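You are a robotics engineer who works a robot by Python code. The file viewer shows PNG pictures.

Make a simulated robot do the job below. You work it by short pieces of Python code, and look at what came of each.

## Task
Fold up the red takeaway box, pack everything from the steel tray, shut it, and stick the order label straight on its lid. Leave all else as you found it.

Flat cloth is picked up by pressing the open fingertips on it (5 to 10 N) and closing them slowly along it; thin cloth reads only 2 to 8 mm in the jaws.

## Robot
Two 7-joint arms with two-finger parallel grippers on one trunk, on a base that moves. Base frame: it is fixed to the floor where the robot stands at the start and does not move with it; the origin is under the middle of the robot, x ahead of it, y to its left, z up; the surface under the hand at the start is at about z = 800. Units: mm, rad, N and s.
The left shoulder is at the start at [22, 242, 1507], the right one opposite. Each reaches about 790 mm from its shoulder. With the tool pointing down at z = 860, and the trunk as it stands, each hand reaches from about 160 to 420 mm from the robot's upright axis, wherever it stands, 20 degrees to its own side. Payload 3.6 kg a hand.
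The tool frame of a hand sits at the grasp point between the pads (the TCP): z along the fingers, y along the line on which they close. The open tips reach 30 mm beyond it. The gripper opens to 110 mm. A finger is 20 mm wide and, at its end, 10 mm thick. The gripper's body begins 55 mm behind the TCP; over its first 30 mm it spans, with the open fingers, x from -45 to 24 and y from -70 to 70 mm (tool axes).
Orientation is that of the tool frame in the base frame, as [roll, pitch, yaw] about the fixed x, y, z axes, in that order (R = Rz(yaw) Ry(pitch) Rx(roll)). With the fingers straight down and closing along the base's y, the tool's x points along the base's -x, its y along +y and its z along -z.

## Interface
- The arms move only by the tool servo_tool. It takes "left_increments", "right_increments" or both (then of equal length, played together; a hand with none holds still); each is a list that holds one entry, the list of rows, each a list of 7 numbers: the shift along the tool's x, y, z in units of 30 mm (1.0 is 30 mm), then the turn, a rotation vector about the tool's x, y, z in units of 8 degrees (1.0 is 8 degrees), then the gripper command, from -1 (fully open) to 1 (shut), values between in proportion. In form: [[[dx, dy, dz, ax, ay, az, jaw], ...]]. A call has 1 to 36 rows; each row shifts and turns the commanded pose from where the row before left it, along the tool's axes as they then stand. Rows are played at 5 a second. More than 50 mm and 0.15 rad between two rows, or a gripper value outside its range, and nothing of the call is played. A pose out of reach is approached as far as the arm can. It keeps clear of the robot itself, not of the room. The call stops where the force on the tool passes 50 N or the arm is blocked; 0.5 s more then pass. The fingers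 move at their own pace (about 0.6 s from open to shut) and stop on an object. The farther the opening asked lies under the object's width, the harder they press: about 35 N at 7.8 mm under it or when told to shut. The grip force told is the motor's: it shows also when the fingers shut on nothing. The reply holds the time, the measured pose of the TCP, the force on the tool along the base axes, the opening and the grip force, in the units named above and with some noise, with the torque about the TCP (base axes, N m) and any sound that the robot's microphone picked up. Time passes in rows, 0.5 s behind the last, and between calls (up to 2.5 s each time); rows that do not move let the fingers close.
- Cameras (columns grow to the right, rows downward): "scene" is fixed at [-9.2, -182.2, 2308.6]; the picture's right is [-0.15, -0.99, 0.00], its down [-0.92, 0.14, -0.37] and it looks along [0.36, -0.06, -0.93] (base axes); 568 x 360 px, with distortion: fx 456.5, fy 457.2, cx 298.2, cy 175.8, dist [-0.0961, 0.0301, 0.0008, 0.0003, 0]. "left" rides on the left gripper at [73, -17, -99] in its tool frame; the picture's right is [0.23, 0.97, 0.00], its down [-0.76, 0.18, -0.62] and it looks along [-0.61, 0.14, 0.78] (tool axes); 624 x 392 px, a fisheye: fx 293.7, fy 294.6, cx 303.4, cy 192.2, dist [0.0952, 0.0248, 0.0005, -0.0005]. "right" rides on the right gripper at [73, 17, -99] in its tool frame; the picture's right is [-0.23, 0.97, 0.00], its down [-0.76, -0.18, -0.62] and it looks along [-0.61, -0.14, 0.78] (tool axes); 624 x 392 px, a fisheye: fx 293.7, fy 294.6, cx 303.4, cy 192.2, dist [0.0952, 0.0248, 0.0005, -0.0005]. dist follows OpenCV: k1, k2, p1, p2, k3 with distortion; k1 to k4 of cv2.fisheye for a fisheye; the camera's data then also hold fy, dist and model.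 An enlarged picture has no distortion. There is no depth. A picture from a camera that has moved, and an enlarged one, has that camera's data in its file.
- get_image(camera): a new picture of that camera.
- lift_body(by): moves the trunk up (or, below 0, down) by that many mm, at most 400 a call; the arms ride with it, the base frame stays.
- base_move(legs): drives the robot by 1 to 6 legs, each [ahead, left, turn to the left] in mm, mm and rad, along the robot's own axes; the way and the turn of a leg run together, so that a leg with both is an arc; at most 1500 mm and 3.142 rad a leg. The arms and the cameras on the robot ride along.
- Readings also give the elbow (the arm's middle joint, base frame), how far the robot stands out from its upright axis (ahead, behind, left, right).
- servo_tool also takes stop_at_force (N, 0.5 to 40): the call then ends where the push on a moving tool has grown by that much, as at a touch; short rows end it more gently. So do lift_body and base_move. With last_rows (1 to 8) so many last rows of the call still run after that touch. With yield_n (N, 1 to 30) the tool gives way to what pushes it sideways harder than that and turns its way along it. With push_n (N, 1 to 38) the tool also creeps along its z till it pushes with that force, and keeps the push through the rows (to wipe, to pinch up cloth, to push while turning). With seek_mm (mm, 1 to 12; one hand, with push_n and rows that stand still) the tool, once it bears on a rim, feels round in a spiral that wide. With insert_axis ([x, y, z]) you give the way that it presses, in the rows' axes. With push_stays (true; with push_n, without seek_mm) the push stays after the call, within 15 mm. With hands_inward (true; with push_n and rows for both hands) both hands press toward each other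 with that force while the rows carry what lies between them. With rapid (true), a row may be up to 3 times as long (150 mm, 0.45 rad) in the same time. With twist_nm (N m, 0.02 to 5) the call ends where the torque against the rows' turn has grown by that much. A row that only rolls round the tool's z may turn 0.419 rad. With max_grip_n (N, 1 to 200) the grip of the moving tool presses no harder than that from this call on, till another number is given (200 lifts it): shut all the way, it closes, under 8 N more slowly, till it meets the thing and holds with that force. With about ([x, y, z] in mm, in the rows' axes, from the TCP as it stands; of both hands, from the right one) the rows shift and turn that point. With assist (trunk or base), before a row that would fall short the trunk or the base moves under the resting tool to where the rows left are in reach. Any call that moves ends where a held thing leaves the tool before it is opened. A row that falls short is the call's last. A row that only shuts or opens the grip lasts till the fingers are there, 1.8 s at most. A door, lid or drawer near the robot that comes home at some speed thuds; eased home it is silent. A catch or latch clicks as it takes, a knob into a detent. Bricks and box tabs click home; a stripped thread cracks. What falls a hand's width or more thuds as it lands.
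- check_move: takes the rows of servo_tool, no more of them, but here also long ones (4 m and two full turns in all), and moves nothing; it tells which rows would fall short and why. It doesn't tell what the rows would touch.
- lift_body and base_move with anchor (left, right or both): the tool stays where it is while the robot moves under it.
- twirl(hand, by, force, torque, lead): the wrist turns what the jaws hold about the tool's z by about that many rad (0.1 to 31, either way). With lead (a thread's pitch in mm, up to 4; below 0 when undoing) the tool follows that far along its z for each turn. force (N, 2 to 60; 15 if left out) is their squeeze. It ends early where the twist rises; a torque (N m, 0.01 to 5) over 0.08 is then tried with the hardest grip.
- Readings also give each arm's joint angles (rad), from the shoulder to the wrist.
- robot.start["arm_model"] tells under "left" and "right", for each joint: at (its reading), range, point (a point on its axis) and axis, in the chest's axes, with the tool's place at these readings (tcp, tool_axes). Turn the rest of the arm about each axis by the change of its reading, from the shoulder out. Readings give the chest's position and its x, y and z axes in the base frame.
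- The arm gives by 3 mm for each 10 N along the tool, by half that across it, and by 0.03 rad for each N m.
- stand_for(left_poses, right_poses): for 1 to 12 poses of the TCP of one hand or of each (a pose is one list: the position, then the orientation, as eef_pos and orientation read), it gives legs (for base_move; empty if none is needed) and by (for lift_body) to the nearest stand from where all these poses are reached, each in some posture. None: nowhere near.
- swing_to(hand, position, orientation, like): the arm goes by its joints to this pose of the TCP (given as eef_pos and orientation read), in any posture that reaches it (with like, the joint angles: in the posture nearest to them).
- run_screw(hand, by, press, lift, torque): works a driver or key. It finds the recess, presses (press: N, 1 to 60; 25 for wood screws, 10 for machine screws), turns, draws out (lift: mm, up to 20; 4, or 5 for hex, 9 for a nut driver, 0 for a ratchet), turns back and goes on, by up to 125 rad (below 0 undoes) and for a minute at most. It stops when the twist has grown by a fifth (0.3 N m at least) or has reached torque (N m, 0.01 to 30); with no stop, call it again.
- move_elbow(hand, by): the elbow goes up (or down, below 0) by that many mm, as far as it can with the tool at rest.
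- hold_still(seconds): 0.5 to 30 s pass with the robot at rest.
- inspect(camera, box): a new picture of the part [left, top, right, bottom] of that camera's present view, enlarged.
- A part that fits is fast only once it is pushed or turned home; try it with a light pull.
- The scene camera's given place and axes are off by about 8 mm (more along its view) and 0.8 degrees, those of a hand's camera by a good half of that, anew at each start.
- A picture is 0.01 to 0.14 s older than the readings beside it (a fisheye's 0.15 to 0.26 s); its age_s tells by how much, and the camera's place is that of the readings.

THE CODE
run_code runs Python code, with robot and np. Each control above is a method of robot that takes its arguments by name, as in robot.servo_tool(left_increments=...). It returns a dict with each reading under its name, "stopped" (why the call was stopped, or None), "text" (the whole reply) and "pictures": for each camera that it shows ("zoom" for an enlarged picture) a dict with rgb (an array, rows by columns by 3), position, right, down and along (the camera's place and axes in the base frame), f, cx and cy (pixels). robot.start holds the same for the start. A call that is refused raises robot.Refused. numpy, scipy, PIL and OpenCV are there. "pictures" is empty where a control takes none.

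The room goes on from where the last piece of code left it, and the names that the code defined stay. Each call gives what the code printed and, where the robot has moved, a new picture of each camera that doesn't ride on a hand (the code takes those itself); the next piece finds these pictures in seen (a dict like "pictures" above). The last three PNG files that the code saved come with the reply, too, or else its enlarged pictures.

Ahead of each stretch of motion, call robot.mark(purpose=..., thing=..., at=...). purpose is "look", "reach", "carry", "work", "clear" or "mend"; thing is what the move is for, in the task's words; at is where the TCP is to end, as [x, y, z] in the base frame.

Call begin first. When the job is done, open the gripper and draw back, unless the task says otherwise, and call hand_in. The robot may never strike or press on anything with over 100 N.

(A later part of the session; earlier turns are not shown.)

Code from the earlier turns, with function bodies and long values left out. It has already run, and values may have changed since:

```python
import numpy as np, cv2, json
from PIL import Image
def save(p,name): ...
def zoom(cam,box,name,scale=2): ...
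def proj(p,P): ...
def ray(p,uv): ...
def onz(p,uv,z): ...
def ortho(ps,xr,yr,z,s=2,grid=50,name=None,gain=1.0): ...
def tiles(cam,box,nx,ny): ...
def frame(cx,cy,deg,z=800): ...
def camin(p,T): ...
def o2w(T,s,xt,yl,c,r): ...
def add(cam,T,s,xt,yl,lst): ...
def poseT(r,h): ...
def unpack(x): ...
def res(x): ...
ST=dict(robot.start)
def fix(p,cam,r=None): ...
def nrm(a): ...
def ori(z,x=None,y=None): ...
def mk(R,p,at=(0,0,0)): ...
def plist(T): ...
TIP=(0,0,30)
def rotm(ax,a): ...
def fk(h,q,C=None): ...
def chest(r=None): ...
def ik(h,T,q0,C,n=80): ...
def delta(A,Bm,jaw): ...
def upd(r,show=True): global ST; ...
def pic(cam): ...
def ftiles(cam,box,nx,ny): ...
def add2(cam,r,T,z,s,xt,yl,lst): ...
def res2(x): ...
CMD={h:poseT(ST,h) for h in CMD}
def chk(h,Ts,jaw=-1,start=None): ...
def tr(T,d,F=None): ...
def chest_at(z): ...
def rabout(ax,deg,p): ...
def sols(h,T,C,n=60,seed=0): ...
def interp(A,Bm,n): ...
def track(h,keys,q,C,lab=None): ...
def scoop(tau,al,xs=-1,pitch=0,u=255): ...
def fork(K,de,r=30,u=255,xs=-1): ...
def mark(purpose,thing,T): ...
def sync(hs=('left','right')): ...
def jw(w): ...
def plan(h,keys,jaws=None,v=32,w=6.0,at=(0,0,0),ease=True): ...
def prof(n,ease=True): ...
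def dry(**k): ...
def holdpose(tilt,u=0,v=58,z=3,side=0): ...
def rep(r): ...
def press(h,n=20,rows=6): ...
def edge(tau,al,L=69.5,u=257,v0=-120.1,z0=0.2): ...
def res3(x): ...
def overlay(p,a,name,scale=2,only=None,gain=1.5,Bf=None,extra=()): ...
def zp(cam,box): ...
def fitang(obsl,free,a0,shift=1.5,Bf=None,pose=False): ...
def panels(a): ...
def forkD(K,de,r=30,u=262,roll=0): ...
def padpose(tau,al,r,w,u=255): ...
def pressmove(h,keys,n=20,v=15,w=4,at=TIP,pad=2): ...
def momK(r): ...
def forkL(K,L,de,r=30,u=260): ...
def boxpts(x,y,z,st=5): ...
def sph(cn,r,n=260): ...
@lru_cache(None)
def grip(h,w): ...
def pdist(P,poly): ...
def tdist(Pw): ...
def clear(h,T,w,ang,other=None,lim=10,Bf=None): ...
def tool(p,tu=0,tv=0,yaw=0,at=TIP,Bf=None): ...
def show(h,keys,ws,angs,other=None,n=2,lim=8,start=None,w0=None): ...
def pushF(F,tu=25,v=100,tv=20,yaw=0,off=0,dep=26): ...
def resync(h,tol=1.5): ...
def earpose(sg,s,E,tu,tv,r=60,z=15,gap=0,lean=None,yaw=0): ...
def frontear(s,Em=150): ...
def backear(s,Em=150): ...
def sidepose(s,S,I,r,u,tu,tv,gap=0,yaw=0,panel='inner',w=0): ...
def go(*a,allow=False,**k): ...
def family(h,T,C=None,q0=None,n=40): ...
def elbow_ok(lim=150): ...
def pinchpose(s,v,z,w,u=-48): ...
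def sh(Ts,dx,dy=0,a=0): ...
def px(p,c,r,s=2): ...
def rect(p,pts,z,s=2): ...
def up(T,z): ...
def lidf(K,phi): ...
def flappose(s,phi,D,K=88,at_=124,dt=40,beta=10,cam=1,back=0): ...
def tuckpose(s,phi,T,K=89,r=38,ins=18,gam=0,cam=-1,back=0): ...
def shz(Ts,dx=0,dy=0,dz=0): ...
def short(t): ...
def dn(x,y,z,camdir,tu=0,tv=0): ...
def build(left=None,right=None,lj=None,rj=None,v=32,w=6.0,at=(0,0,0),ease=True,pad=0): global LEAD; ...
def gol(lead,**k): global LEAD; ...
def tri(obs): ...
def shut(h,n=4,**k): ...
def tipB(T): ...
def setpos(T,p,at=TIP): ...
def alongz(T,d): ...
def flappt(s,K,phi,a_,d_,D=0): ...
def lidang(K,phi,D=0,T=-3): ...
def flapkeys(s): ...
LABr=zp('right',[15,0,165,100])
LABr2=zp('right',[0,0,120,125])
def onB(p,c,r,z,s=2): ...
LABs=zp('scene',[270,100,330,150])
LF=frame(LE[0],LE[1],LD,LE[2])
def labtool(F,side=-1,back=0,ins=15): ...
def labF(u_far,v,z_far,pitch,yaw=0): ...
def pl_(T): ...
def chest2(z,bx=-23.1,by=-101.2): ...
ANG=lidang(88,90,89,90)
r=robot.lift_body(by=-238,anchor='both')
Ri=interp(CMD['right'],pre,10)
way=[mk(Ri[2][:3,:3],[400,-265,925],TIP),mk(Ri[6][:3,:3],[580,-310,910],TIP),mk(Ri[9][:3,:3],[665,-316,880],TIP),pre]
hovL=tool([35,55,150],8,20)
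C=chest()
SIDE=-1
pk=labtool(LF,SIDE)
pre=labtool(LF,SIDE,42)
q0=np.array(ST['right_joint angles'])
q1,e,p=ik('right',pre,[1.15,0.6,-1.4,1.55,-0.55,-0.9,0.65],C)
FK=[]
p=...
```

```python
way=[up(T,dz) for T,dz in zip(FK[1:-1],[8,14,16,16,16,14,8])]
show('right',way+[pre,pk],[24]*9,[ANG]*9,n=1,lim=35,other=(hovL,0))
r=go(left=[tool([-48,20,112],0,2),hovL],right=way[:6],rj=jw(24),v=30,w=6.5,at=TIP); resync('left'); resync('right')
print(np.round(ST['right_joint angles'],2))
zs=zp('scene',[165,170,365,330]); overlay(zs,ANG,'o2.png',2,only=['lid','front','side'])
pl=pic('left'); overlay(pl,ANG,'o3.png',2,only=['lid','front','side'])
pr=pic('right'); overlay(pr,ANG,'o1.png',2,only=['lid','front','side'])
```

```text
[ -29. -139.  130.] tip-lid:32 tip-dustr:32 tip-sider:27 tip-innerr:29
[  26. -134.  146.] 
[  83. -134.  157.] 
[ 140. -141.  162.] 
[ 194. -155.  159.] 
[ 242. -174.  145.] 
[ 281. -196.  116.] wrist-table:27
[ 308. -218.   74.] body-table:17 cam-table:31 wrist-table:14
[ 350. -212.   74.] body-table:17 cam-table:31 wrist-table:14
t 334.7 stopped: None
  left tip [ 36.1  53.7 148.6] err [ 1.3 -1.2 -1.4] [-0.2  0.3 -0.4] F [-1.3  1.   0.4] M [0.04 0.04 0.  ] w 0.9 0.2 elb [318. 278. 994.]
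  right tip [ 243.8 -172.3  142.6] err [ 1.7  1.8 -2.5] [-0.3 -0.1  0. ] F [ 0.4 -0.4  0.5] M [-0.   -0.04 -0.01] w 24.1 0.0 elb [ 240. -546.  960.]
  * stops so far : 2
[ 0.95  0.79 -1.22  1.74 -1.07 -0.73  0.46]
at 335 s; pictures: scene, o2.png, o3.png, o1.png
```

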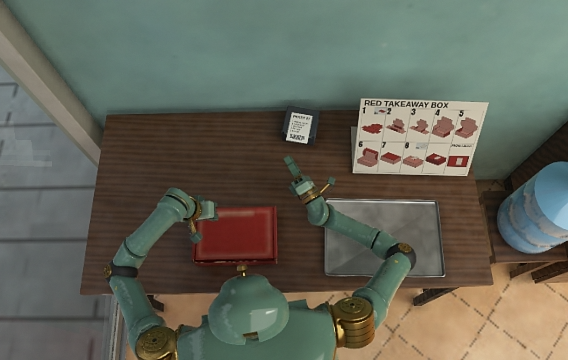

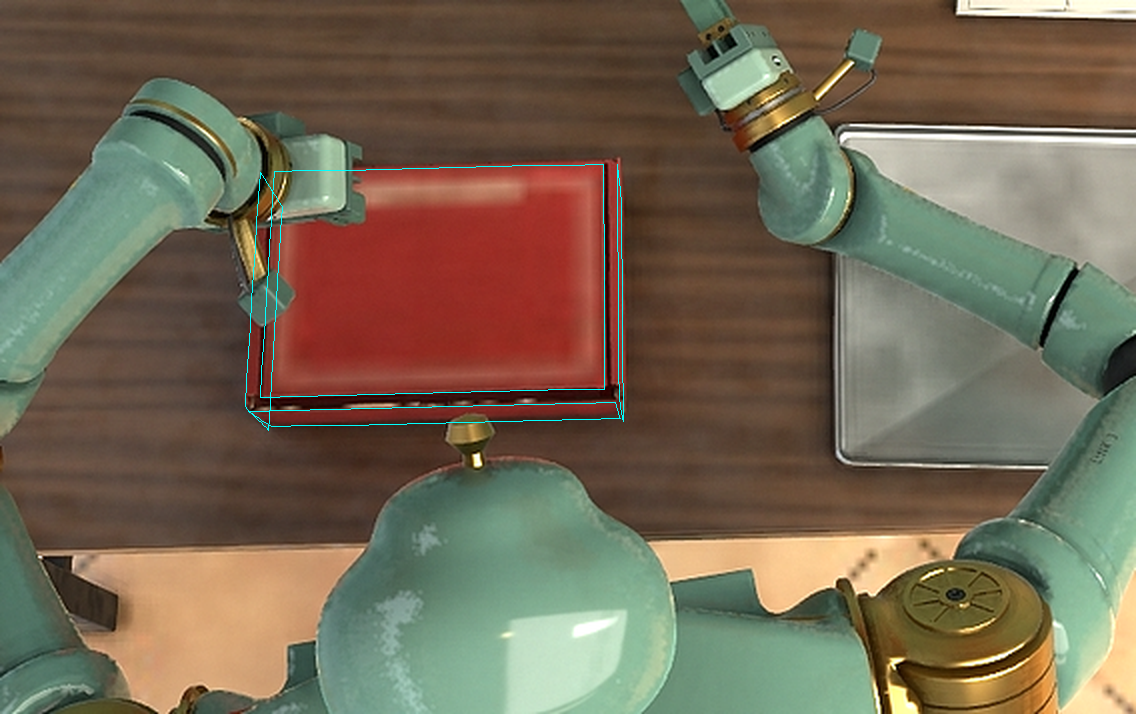

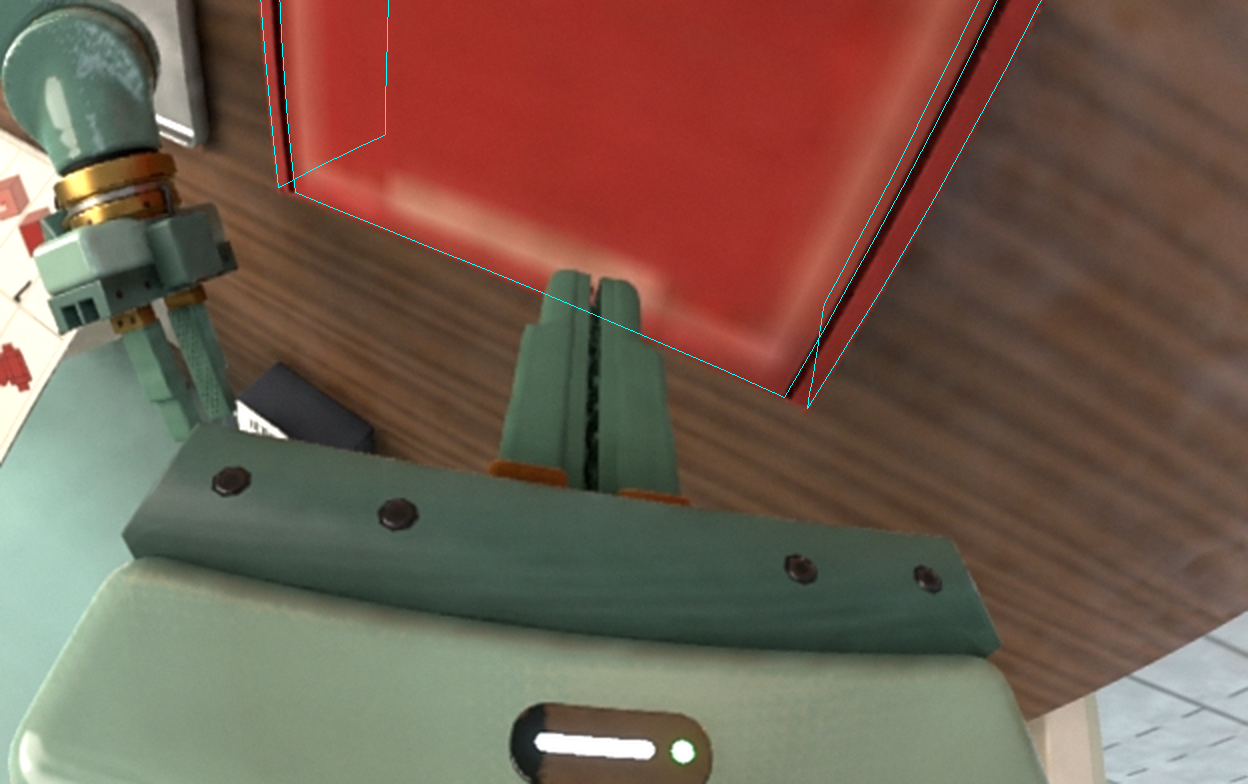

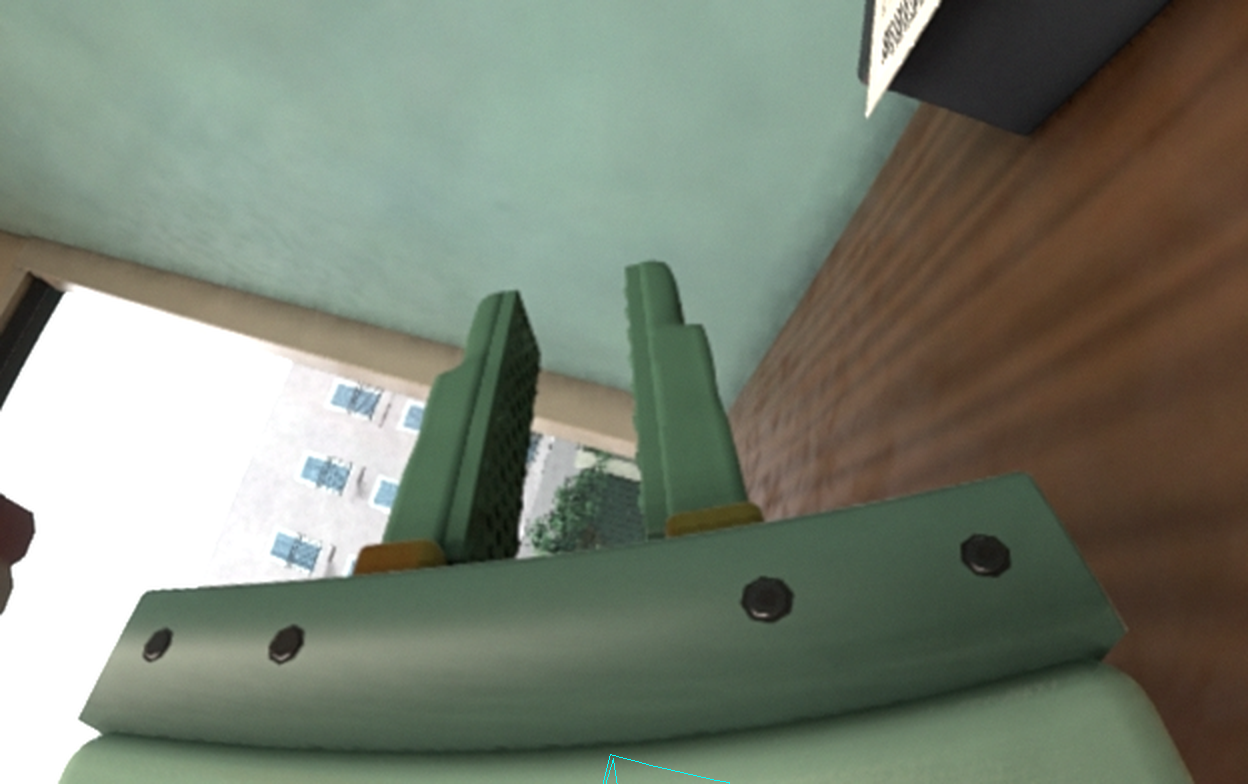

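```python
r=go(right=[way[6],up(pre,1)],rj=jw(24),v=18,w=5,at=TIP); resync('right')
print(np.round(ST['right_joint angles'],2))
pr=pic('right'); Image.fromarray(pr['rgb']).resize((1248,784),Image.LANCZOS).save('o1.png')
LABr3=zp('right',[230,20,370,200]); Image.fromarray(np.clip(LABr3['rgb']*1.5,0,255).astype(np.uint8)).resize((1248,1248),Image.LANCZOS).save('o2.png')
pl=pic('left'); Image.fromarray(pl['rgb']).resize((1248,784),Image.LANCZOS).save('o3.png')
```

```text
t 337.0 stopped: None
  left tip [ 36.   53.7 148.6] err [-0.1 -0.   0. ] [0. 0. 0.] F [-0.2 -0.7  0.1] M [-0.01 -0.01  0.  ] w 0.9 0.0 elb [318. 278. 994.]
  right tip [ 307.  -219.1   77. ] err [-1.3 -0.9  2. ] [-0.4  0.   0.5] F [0.4 1.4 0.8] M [ 0.02 -0.02  0.  ] w 24.1 0.1 elb [ 252. -505.  928.]
  * stops so far : 2
[ 0.9   0.62 -1.09  1.54 -0.57 -0.89  0.41]
at 337 s; pictures: scene, o1.png, o2.png, o3.png
```

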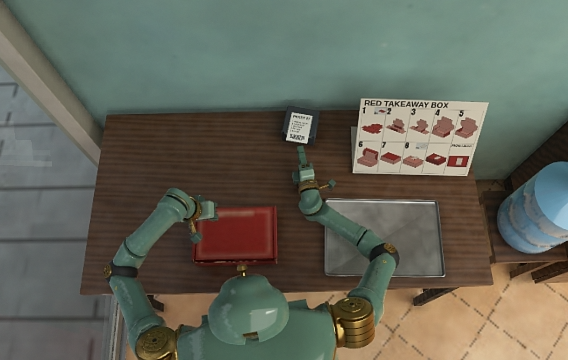

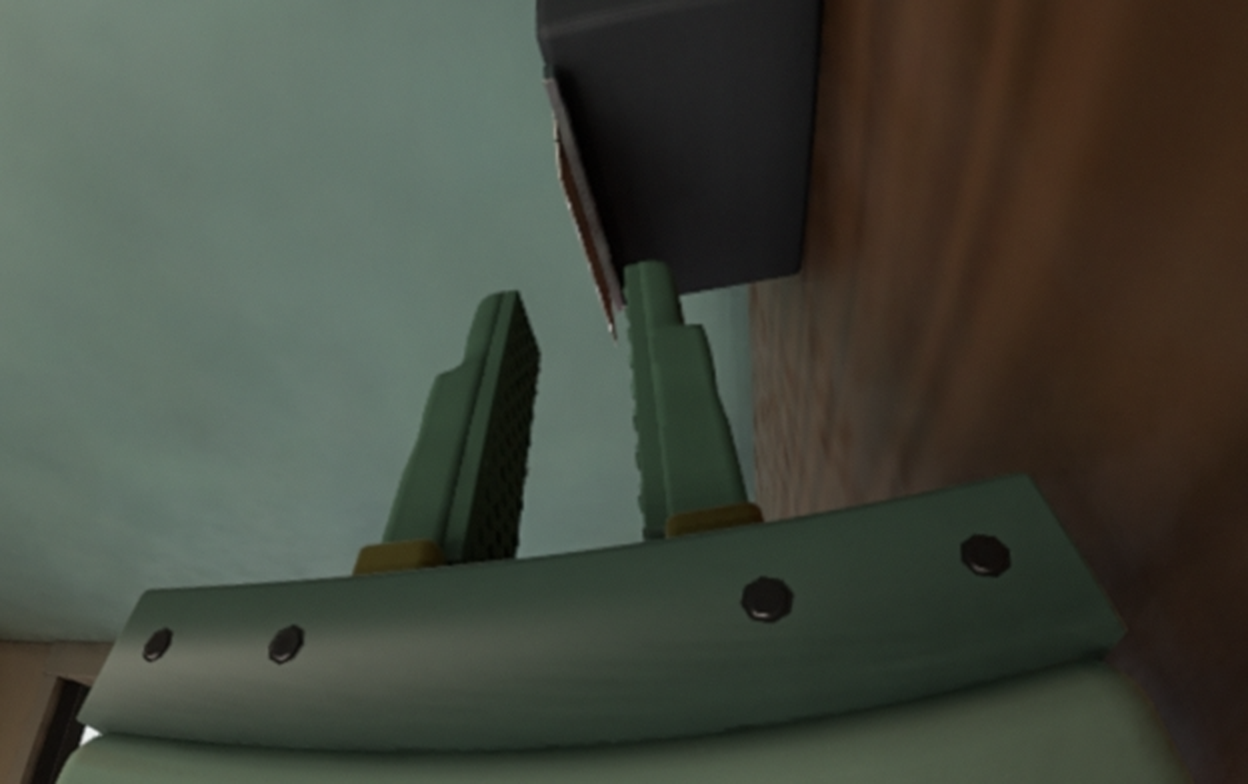

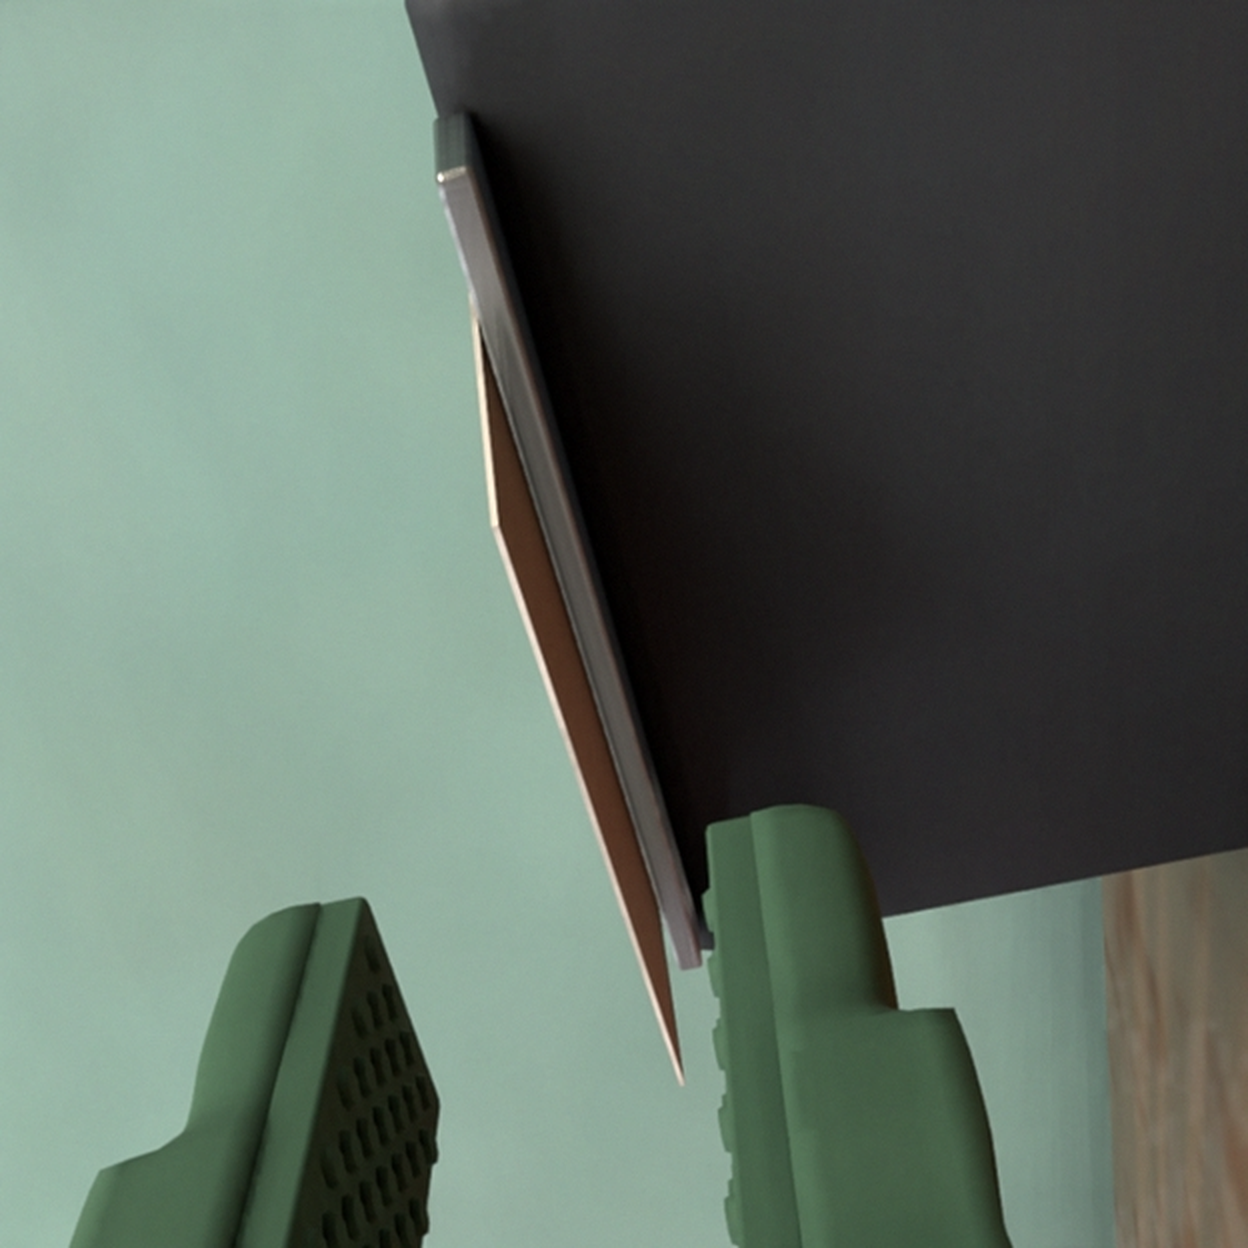

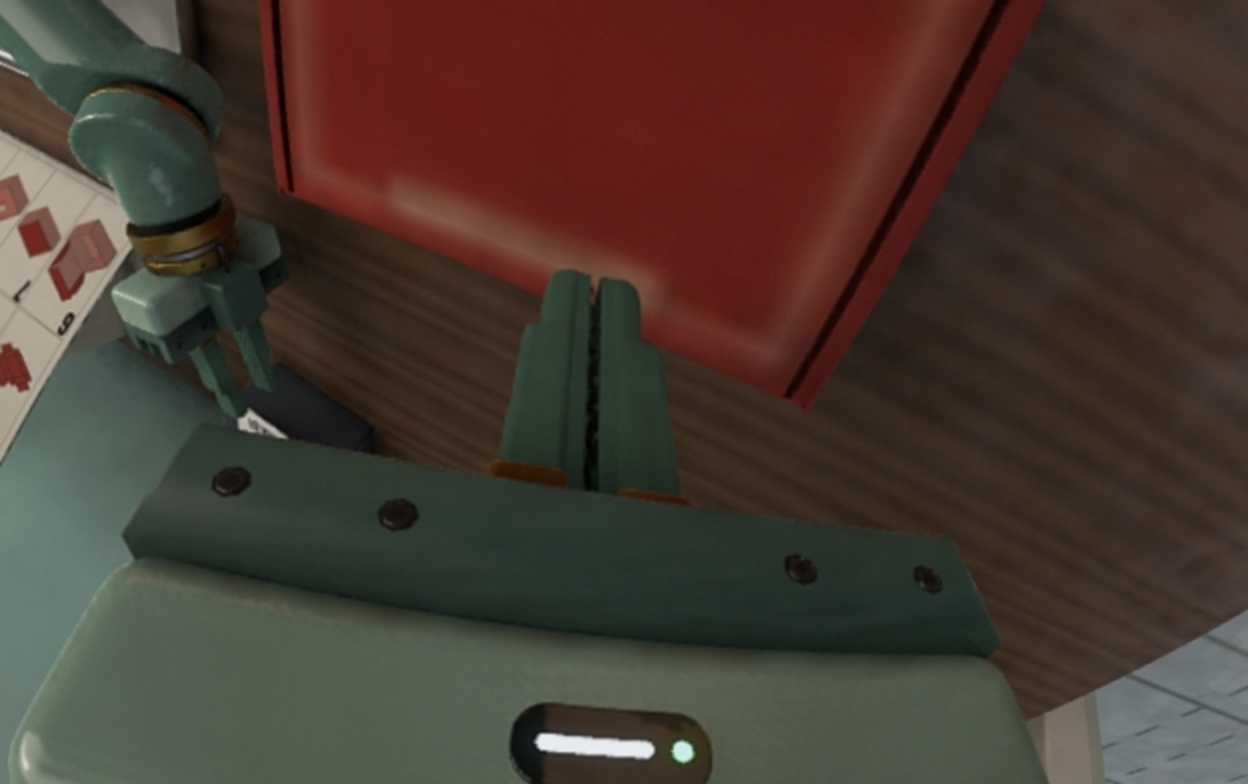

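```python
BR=tri([(LABr3,496,526,2),(LABr,899,437,2),(LABr2,624,503,2),(LABs,671,624,2)])
BL=tri([(LABr3,683,1086,2),(LABr,1099,861,2),(LABr2,960,961,2),(LABs,366,572,2)])
sR=tri([(LABr3,438,176,2),(LABr,730,349,2),(LABs,734,541,2)])
for uv,P in(((496,526),BR),((683,1086),BL)):
    d=ray(LABr3,px(LABr3,*uv)); t=(P-LABr3['position'])@d; print('on this ray',(LABr3['position']+t*d).round(1))
M=poseT(ST,'right'); print((M@[0,0,30,1])[:3].round(1))
for y in(12,-12): print(proj(LABr3,(M@[10,y,30,1])[:3])*2+1)
```

```text
[ 704.9 -345.5  875.1] miss [np.float64(0.5), np.float64(1.6), np.float64(1.0), np.float64(1.6)]
[ 731.1 -274.4  875. ] miss [np.float64(0.2), np.float64(1.5), np.float64(1.3), np.float64(1.3)]
[ 724.  -365.5  875.3] miss [np.float64(1.0), np.float64(1.0), np.float64(0.8)]
on this ray [ 704.7 -345.   875. ]
on this ray [ 731.  -274.2  875.1]
[ 690.5 -316.6  877. ]
[687.82 812.43]
[369.7  879.64]
at 337 s; pictures: none, as the robot has not moved
```

```python
LF=frame(718,-309.7,-20.5,875.1); pk=labtool(LF,SIDE)
r=go(right=[pk],rj=jw(16),v=11,at=TIP); print((poseT(ST,'right')@[0,0,30,1])[:3].round(1))
z3=zp('right',[230,60,370,220]); Image.fromarray(np.clip(z3['rgb']*1.5,0,255).astype(np.uint8)).resize((1000,1000),Image.LANCZOS).save('o2.png')
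dz=(poseT(ST,'right')@[0,0,30,1])[2]-875.1
if abs(dz)<1.6:
    r=shut('right',3,max_grip_n=12)
    z3=zp('right',[230,60,370,220]); Image.fromarray(np.clip(z3['rgb']*1.5,0,255).astype(np.uint8)).resize((1000,1000),Image.LANCZOS).save('o1.png')
    zs2=zp('scene',[270,110,330,160]); Image.fromarray(zs2['rgb']).resize((1136,714),Image.LANCZOS).save('o3.png')
```

```text
t 338.6 stopped: None
  left tip [ 36.1  53.7 148.5] err [ 0.   0.  -0.1] [0. 0. 0.] F [ 0.1 -0.8 -0.4] M [-0.03  0.01 -0.04] w 0.9 0.1 elb [318. 278. 994.]
  right tip [ 348.3 -213.2   75. ] err [ 0.3 -1.2 -0.1] [-0.3 -0.  -0.6] F [-0.8  0.9 -0.1] M [-0.02 -0.01  0.01] w 16.4 0.0 elb [ 277. -478.  936.]
  * stops so far : 2
[ 732.2 -316.5  875. ]
t 340.0 stopped: None
  left tip [ 36.   53.8 148.6] err [-0.1  0.1  0. ] [0. 0. 0.] F [ 0.1 -0.1 -0.1] M [ 0.04 -0.01 -0.01] w 0.9 0.1 elb [318. 278. 994.]
  right tip [ 348.1 -213.8   75.2] err [ 0.2 -2.   0.2] [ 0.   0.1 -0.3] F [0.8 0.2 1.2] M [-0.07  0.03  0.03] w 0.1 26.2 elb [ 277. -482.  935.]
  * left_mean force : [0.02, 0.36, 0.24]
  * right_mean force : [0.13, -0.08, 0.04]
  * stops so far : 2
at 340 s; pictures: scene, o2.png, o1.png, o3.png
```

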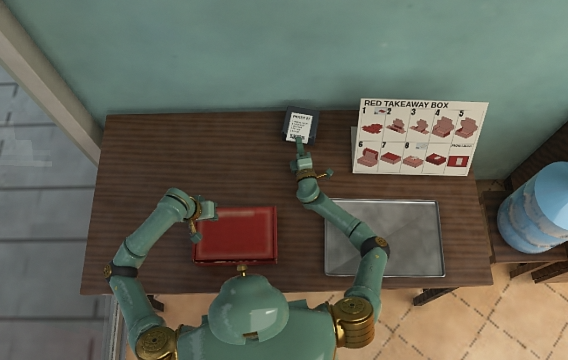

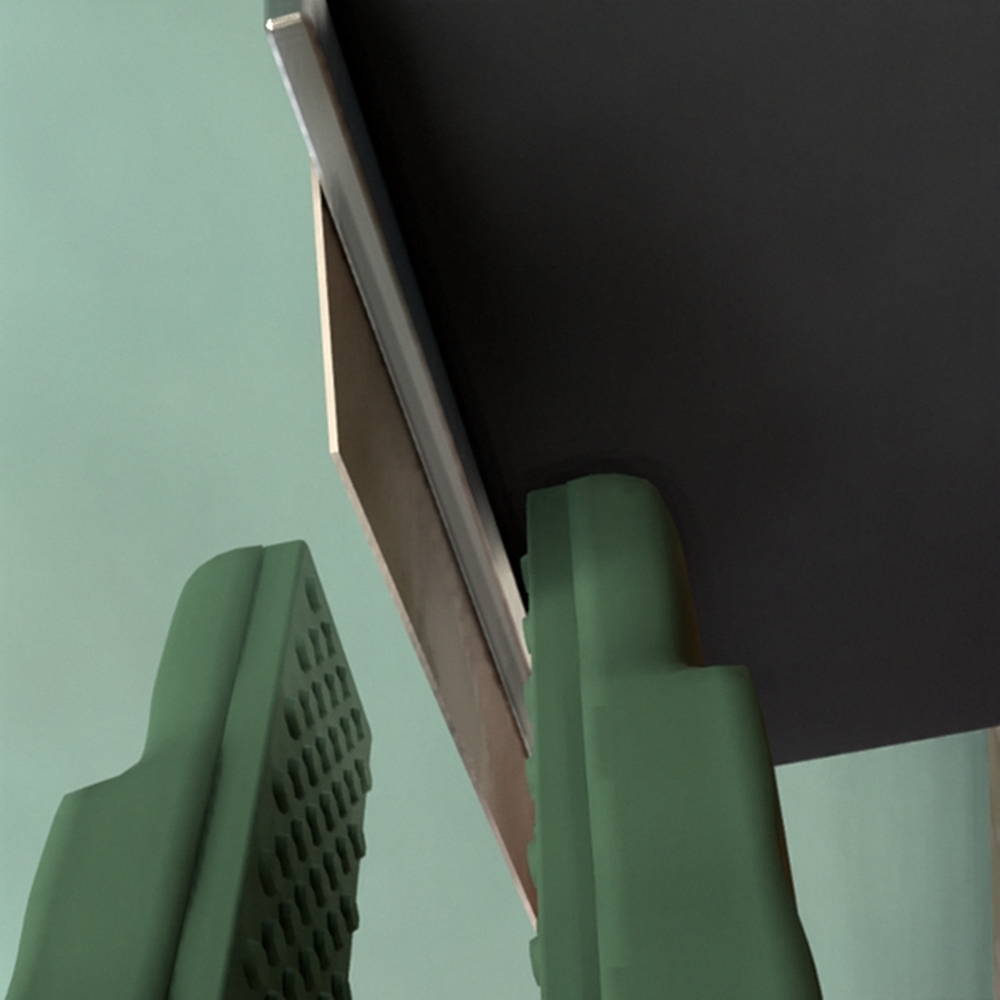

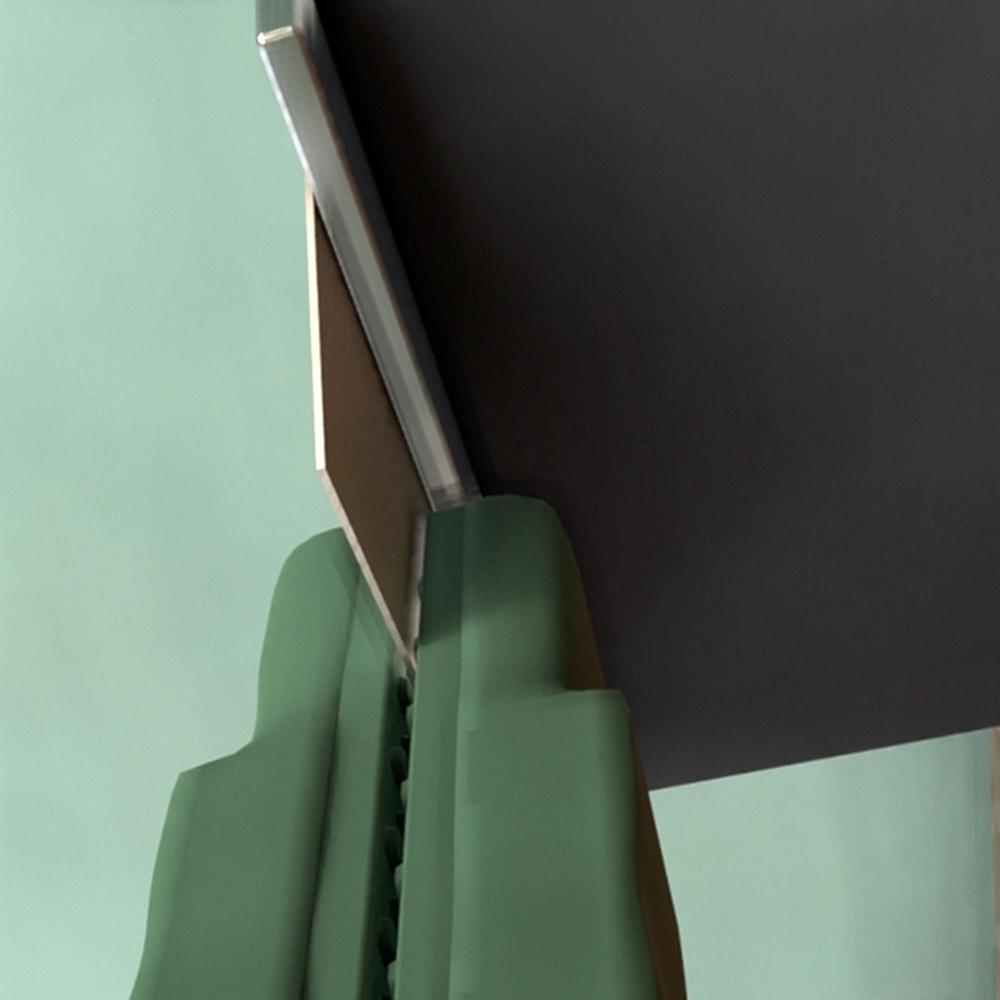

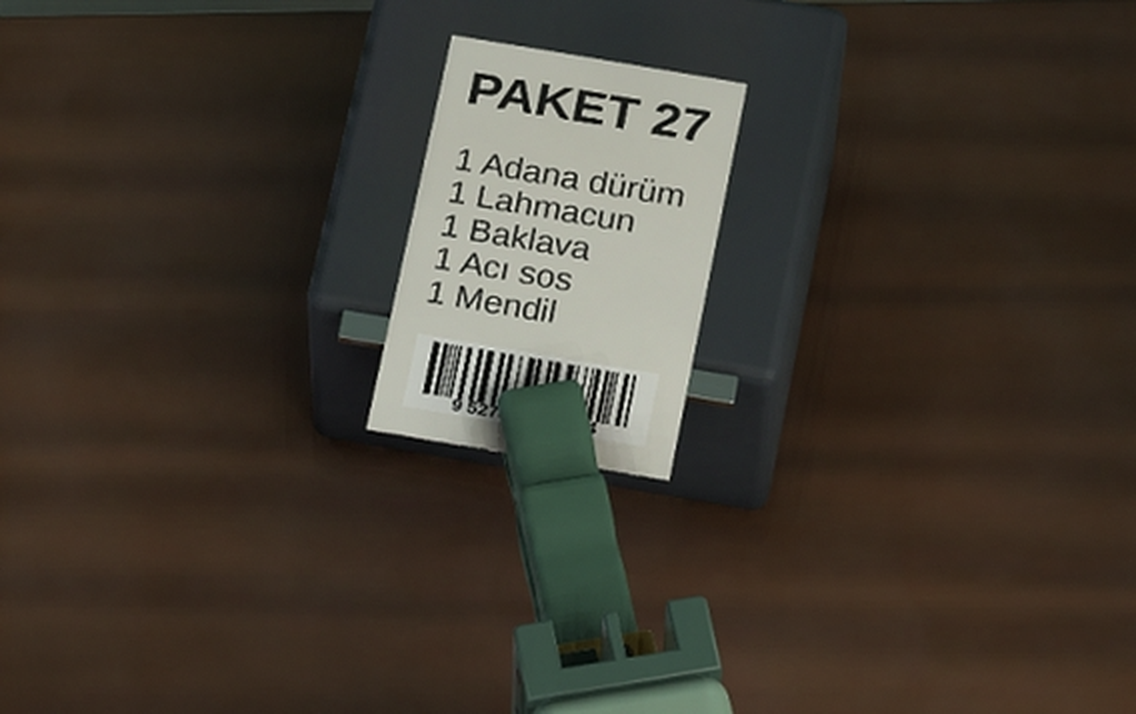

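```python
GL=np.linalg.inv(poseT(ST,'right'))@LF
mark('carry','order label',labtool(labF(58,-20,87,10),SIDE))
k=[tr(CMD['right'],[-3,0,10],LF),tr(CMD['right'],[-14,0,32],LF),tr(CMD['right'],[-35,0,55],LF)]
r=go(right=k,v=10,at=TIP)
pr=pic('right'); Image.fromarray(pr['rgb']).resize((1248,784),Image.LANCZOS).save('o1.png')
zs2=zp('scene',[265,105,335,165]); Image.fromarray(zs2['rgb']).resize((1136,714),Image.LANCZOS).save('o3.png')
```

```text
t 342.1 stopped: None
  left tip [ 35.9  53.6 148.6] err [-0.2 -0.   0. ] [0. 0. 0.] F [ 1.2 -0.5  0.8] M [ 0.   -0.02  0.01] w 0.9 0.1 elb [318. 275. 995.]
  right tip [ 313.5 -204.9  129.7] err [-0.2 -0.8 -0.3] [ 0.1  0.3 -0.1] F [-0.9  0.3  0.7] M [ 0.01 -0.03 -0.01] w 0.1 25.9 elb [ 272. -505.  945.]
  * stops so far : 2
at 342 s; pictures: scene, o1.png, o3.png
```

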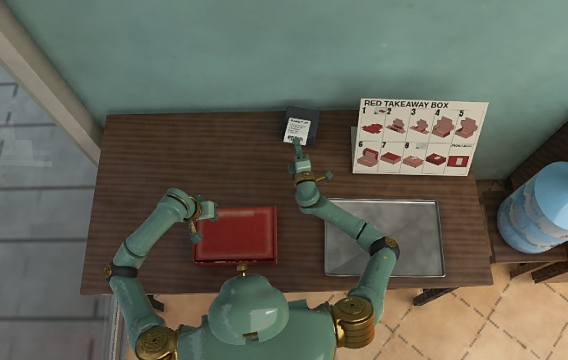

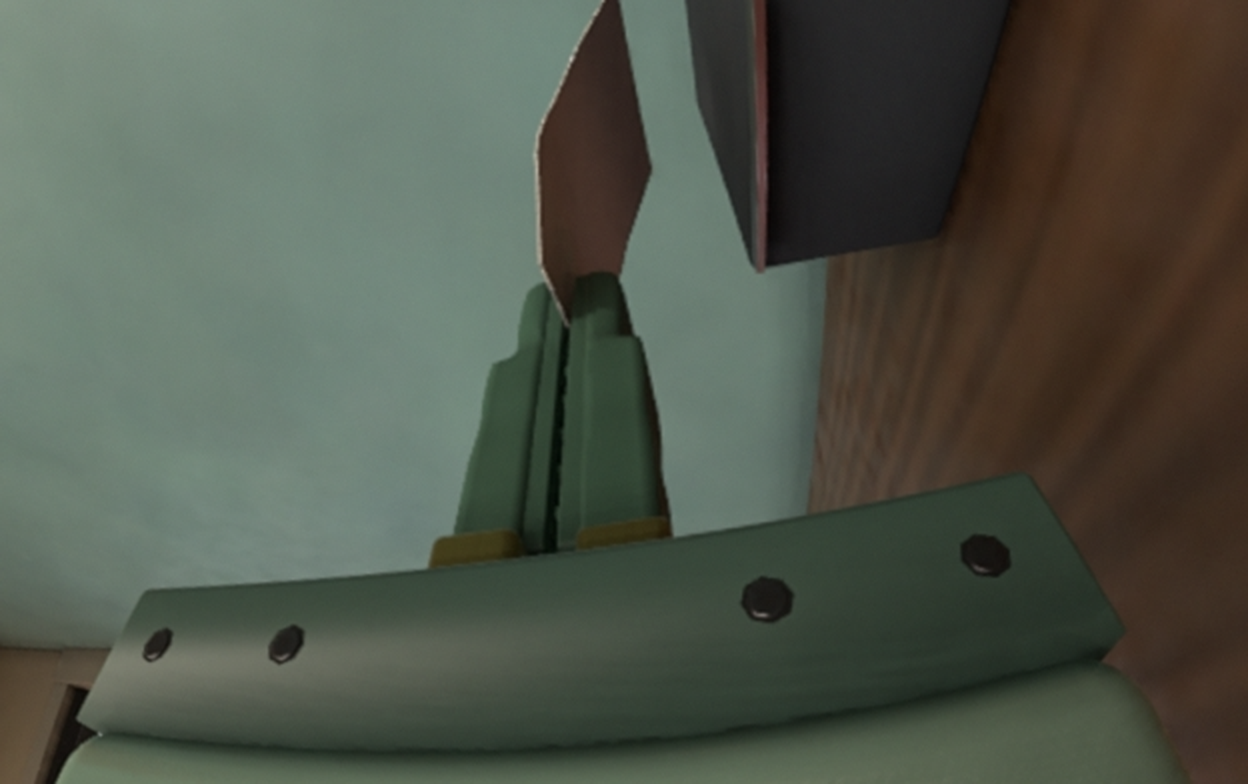

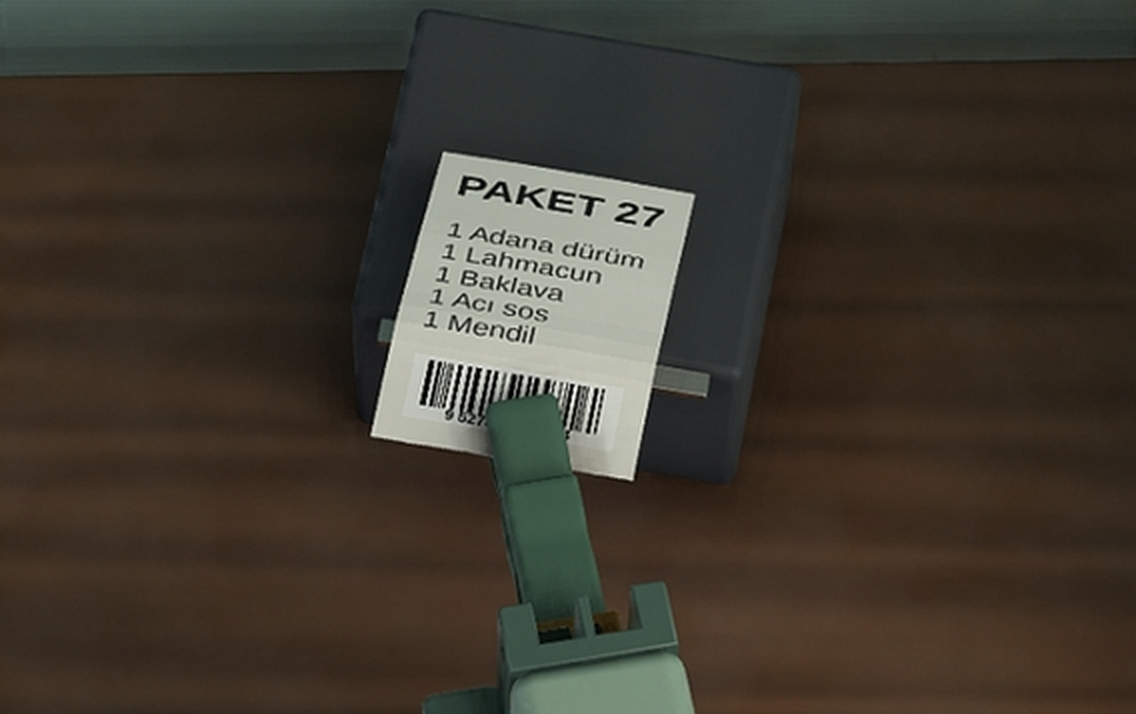

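```python
Lw=poseT(ST,'right')@GL; Li=np.linalg.inv(Lw)
zq=zp('right',[240,0,360,170]); Image.fromarray(np.clip(zq['rgb']*1.5,0,255).astype(np.uint8)).resize((1248,1248),Image.LANCZOS).save('o1.png')
def onplane(p,c,r,y,Li,s=2):
    o=(Li@np.r_[p['position'],1])[:3]; d=Li[:3,:3]@ray(p,px(p,c,r,s)); return (o+d*(y-o[1])/d[1]).round(1)
for uv in[(541,266),(537,205),(536,150),(540,130),(570,62),(604,2)]: print('R edge',onplane(pr,*uv,-38,Li))
for uv in[(651,168),(627,245)]: print('L edge',onplane(pr,*uv,38,Li))
X=tri([(pr,651,168,2),(zs2,443,152,2)]); print((Li@np.r_[X,1])[:3].round(1))
for uv,z in(((371,436),0),((634,481),0),((443,152),(Li@np.r_[X,1])[2]),((696,193),(Li@np.r_[X,1])[2])): print((Li@np.r_[onz(zs2,px(zs2,*uv),Lw[2,3]+z),1])[:3].round(1))
```

```text
R edge [ -0.4 -38.    1.5]
R edge [ 15.7 -38.    1.9]
R edge [ 33.3 -38.    1.9]
R edge [ 40.3 -38.    0.9]
R edge [ 66.7 -38.   -7.2]
R edge [ 96.7 -38.  -18.5]
L edge [111.8  38.  -22.7]
L edge [73.5 38.  -8.8]
[ 799.5 -300.3  906.6] miss [np.float64(0.3), np.float64(1.7)]
[108.8  35.9 -22.7]
[-0.2 36.5 -0. ]
[  0.1 -39.7   0. ]
[107.4  37.1 -22.5]
[108.1 -39.  -22.4]
at 342 s; pictures: o1.png
```

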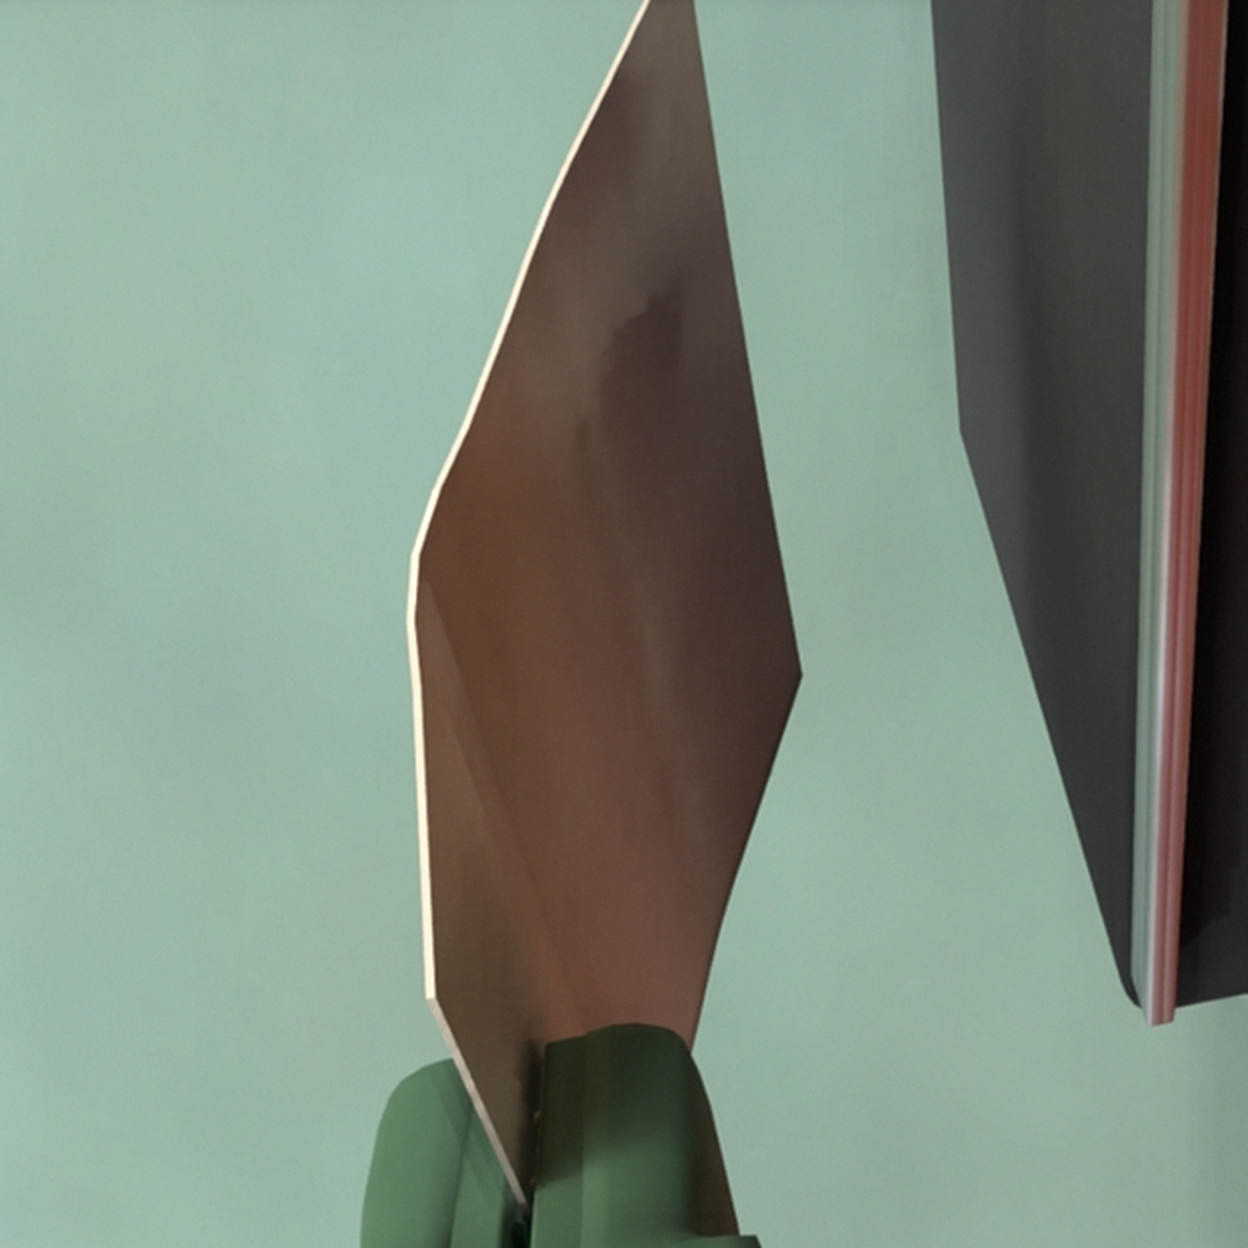

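```python
GL=GL@frame(0,-1.3,0.3,0)
r=robot.base_move(legs=[[-140,0,0]],anchor='left'); upd(r); sync(); elbow_ok(); print(r['robot x, y, heading'],r['chest position'])
zs=zp('scene',[180,195,300,275]); overlay(zs,ANG,'o2.png',2,only=['lid','front','side'])
Image.fromarray(np.clip(zs['rgb']*1.5,0,255).astype(np.uint8)).resize((1136,714),Image.LANCZOS).save('o1.png')
```

```text
t 345.6 stopped: None
  left tip [ 35.2  53.5 148.4] err [-0.8 -0.1 -0.2] [-0.1  0.1 -0.1] F [-0.1 -0.3 -0.5] M [0.02 0.01 0.03] w 0.9 0.1 elb [ 222.  192. 1014.]
  right tip [ 175.8 -223.1  129.2] err [-137.9  -18.9   -0.8] [ 0.1  0.3 -0.1] F [0.8 0.9 0.1] M [ 0.   -0.03  0.01] w 0.1 25.8 elb [ 124. -507.  947.]
  * stops so far : 2
   elbow [ 222.  192. 1014.] dist 473 [ 1.33  0.23 -0.6   1.29  1.94 -2.38  1.47]
[-162.4, -102.2, -0.006] [-86.6, -100.2, 1129.6]
at 346 s; pictures: scene, o2.png, o1.png
```

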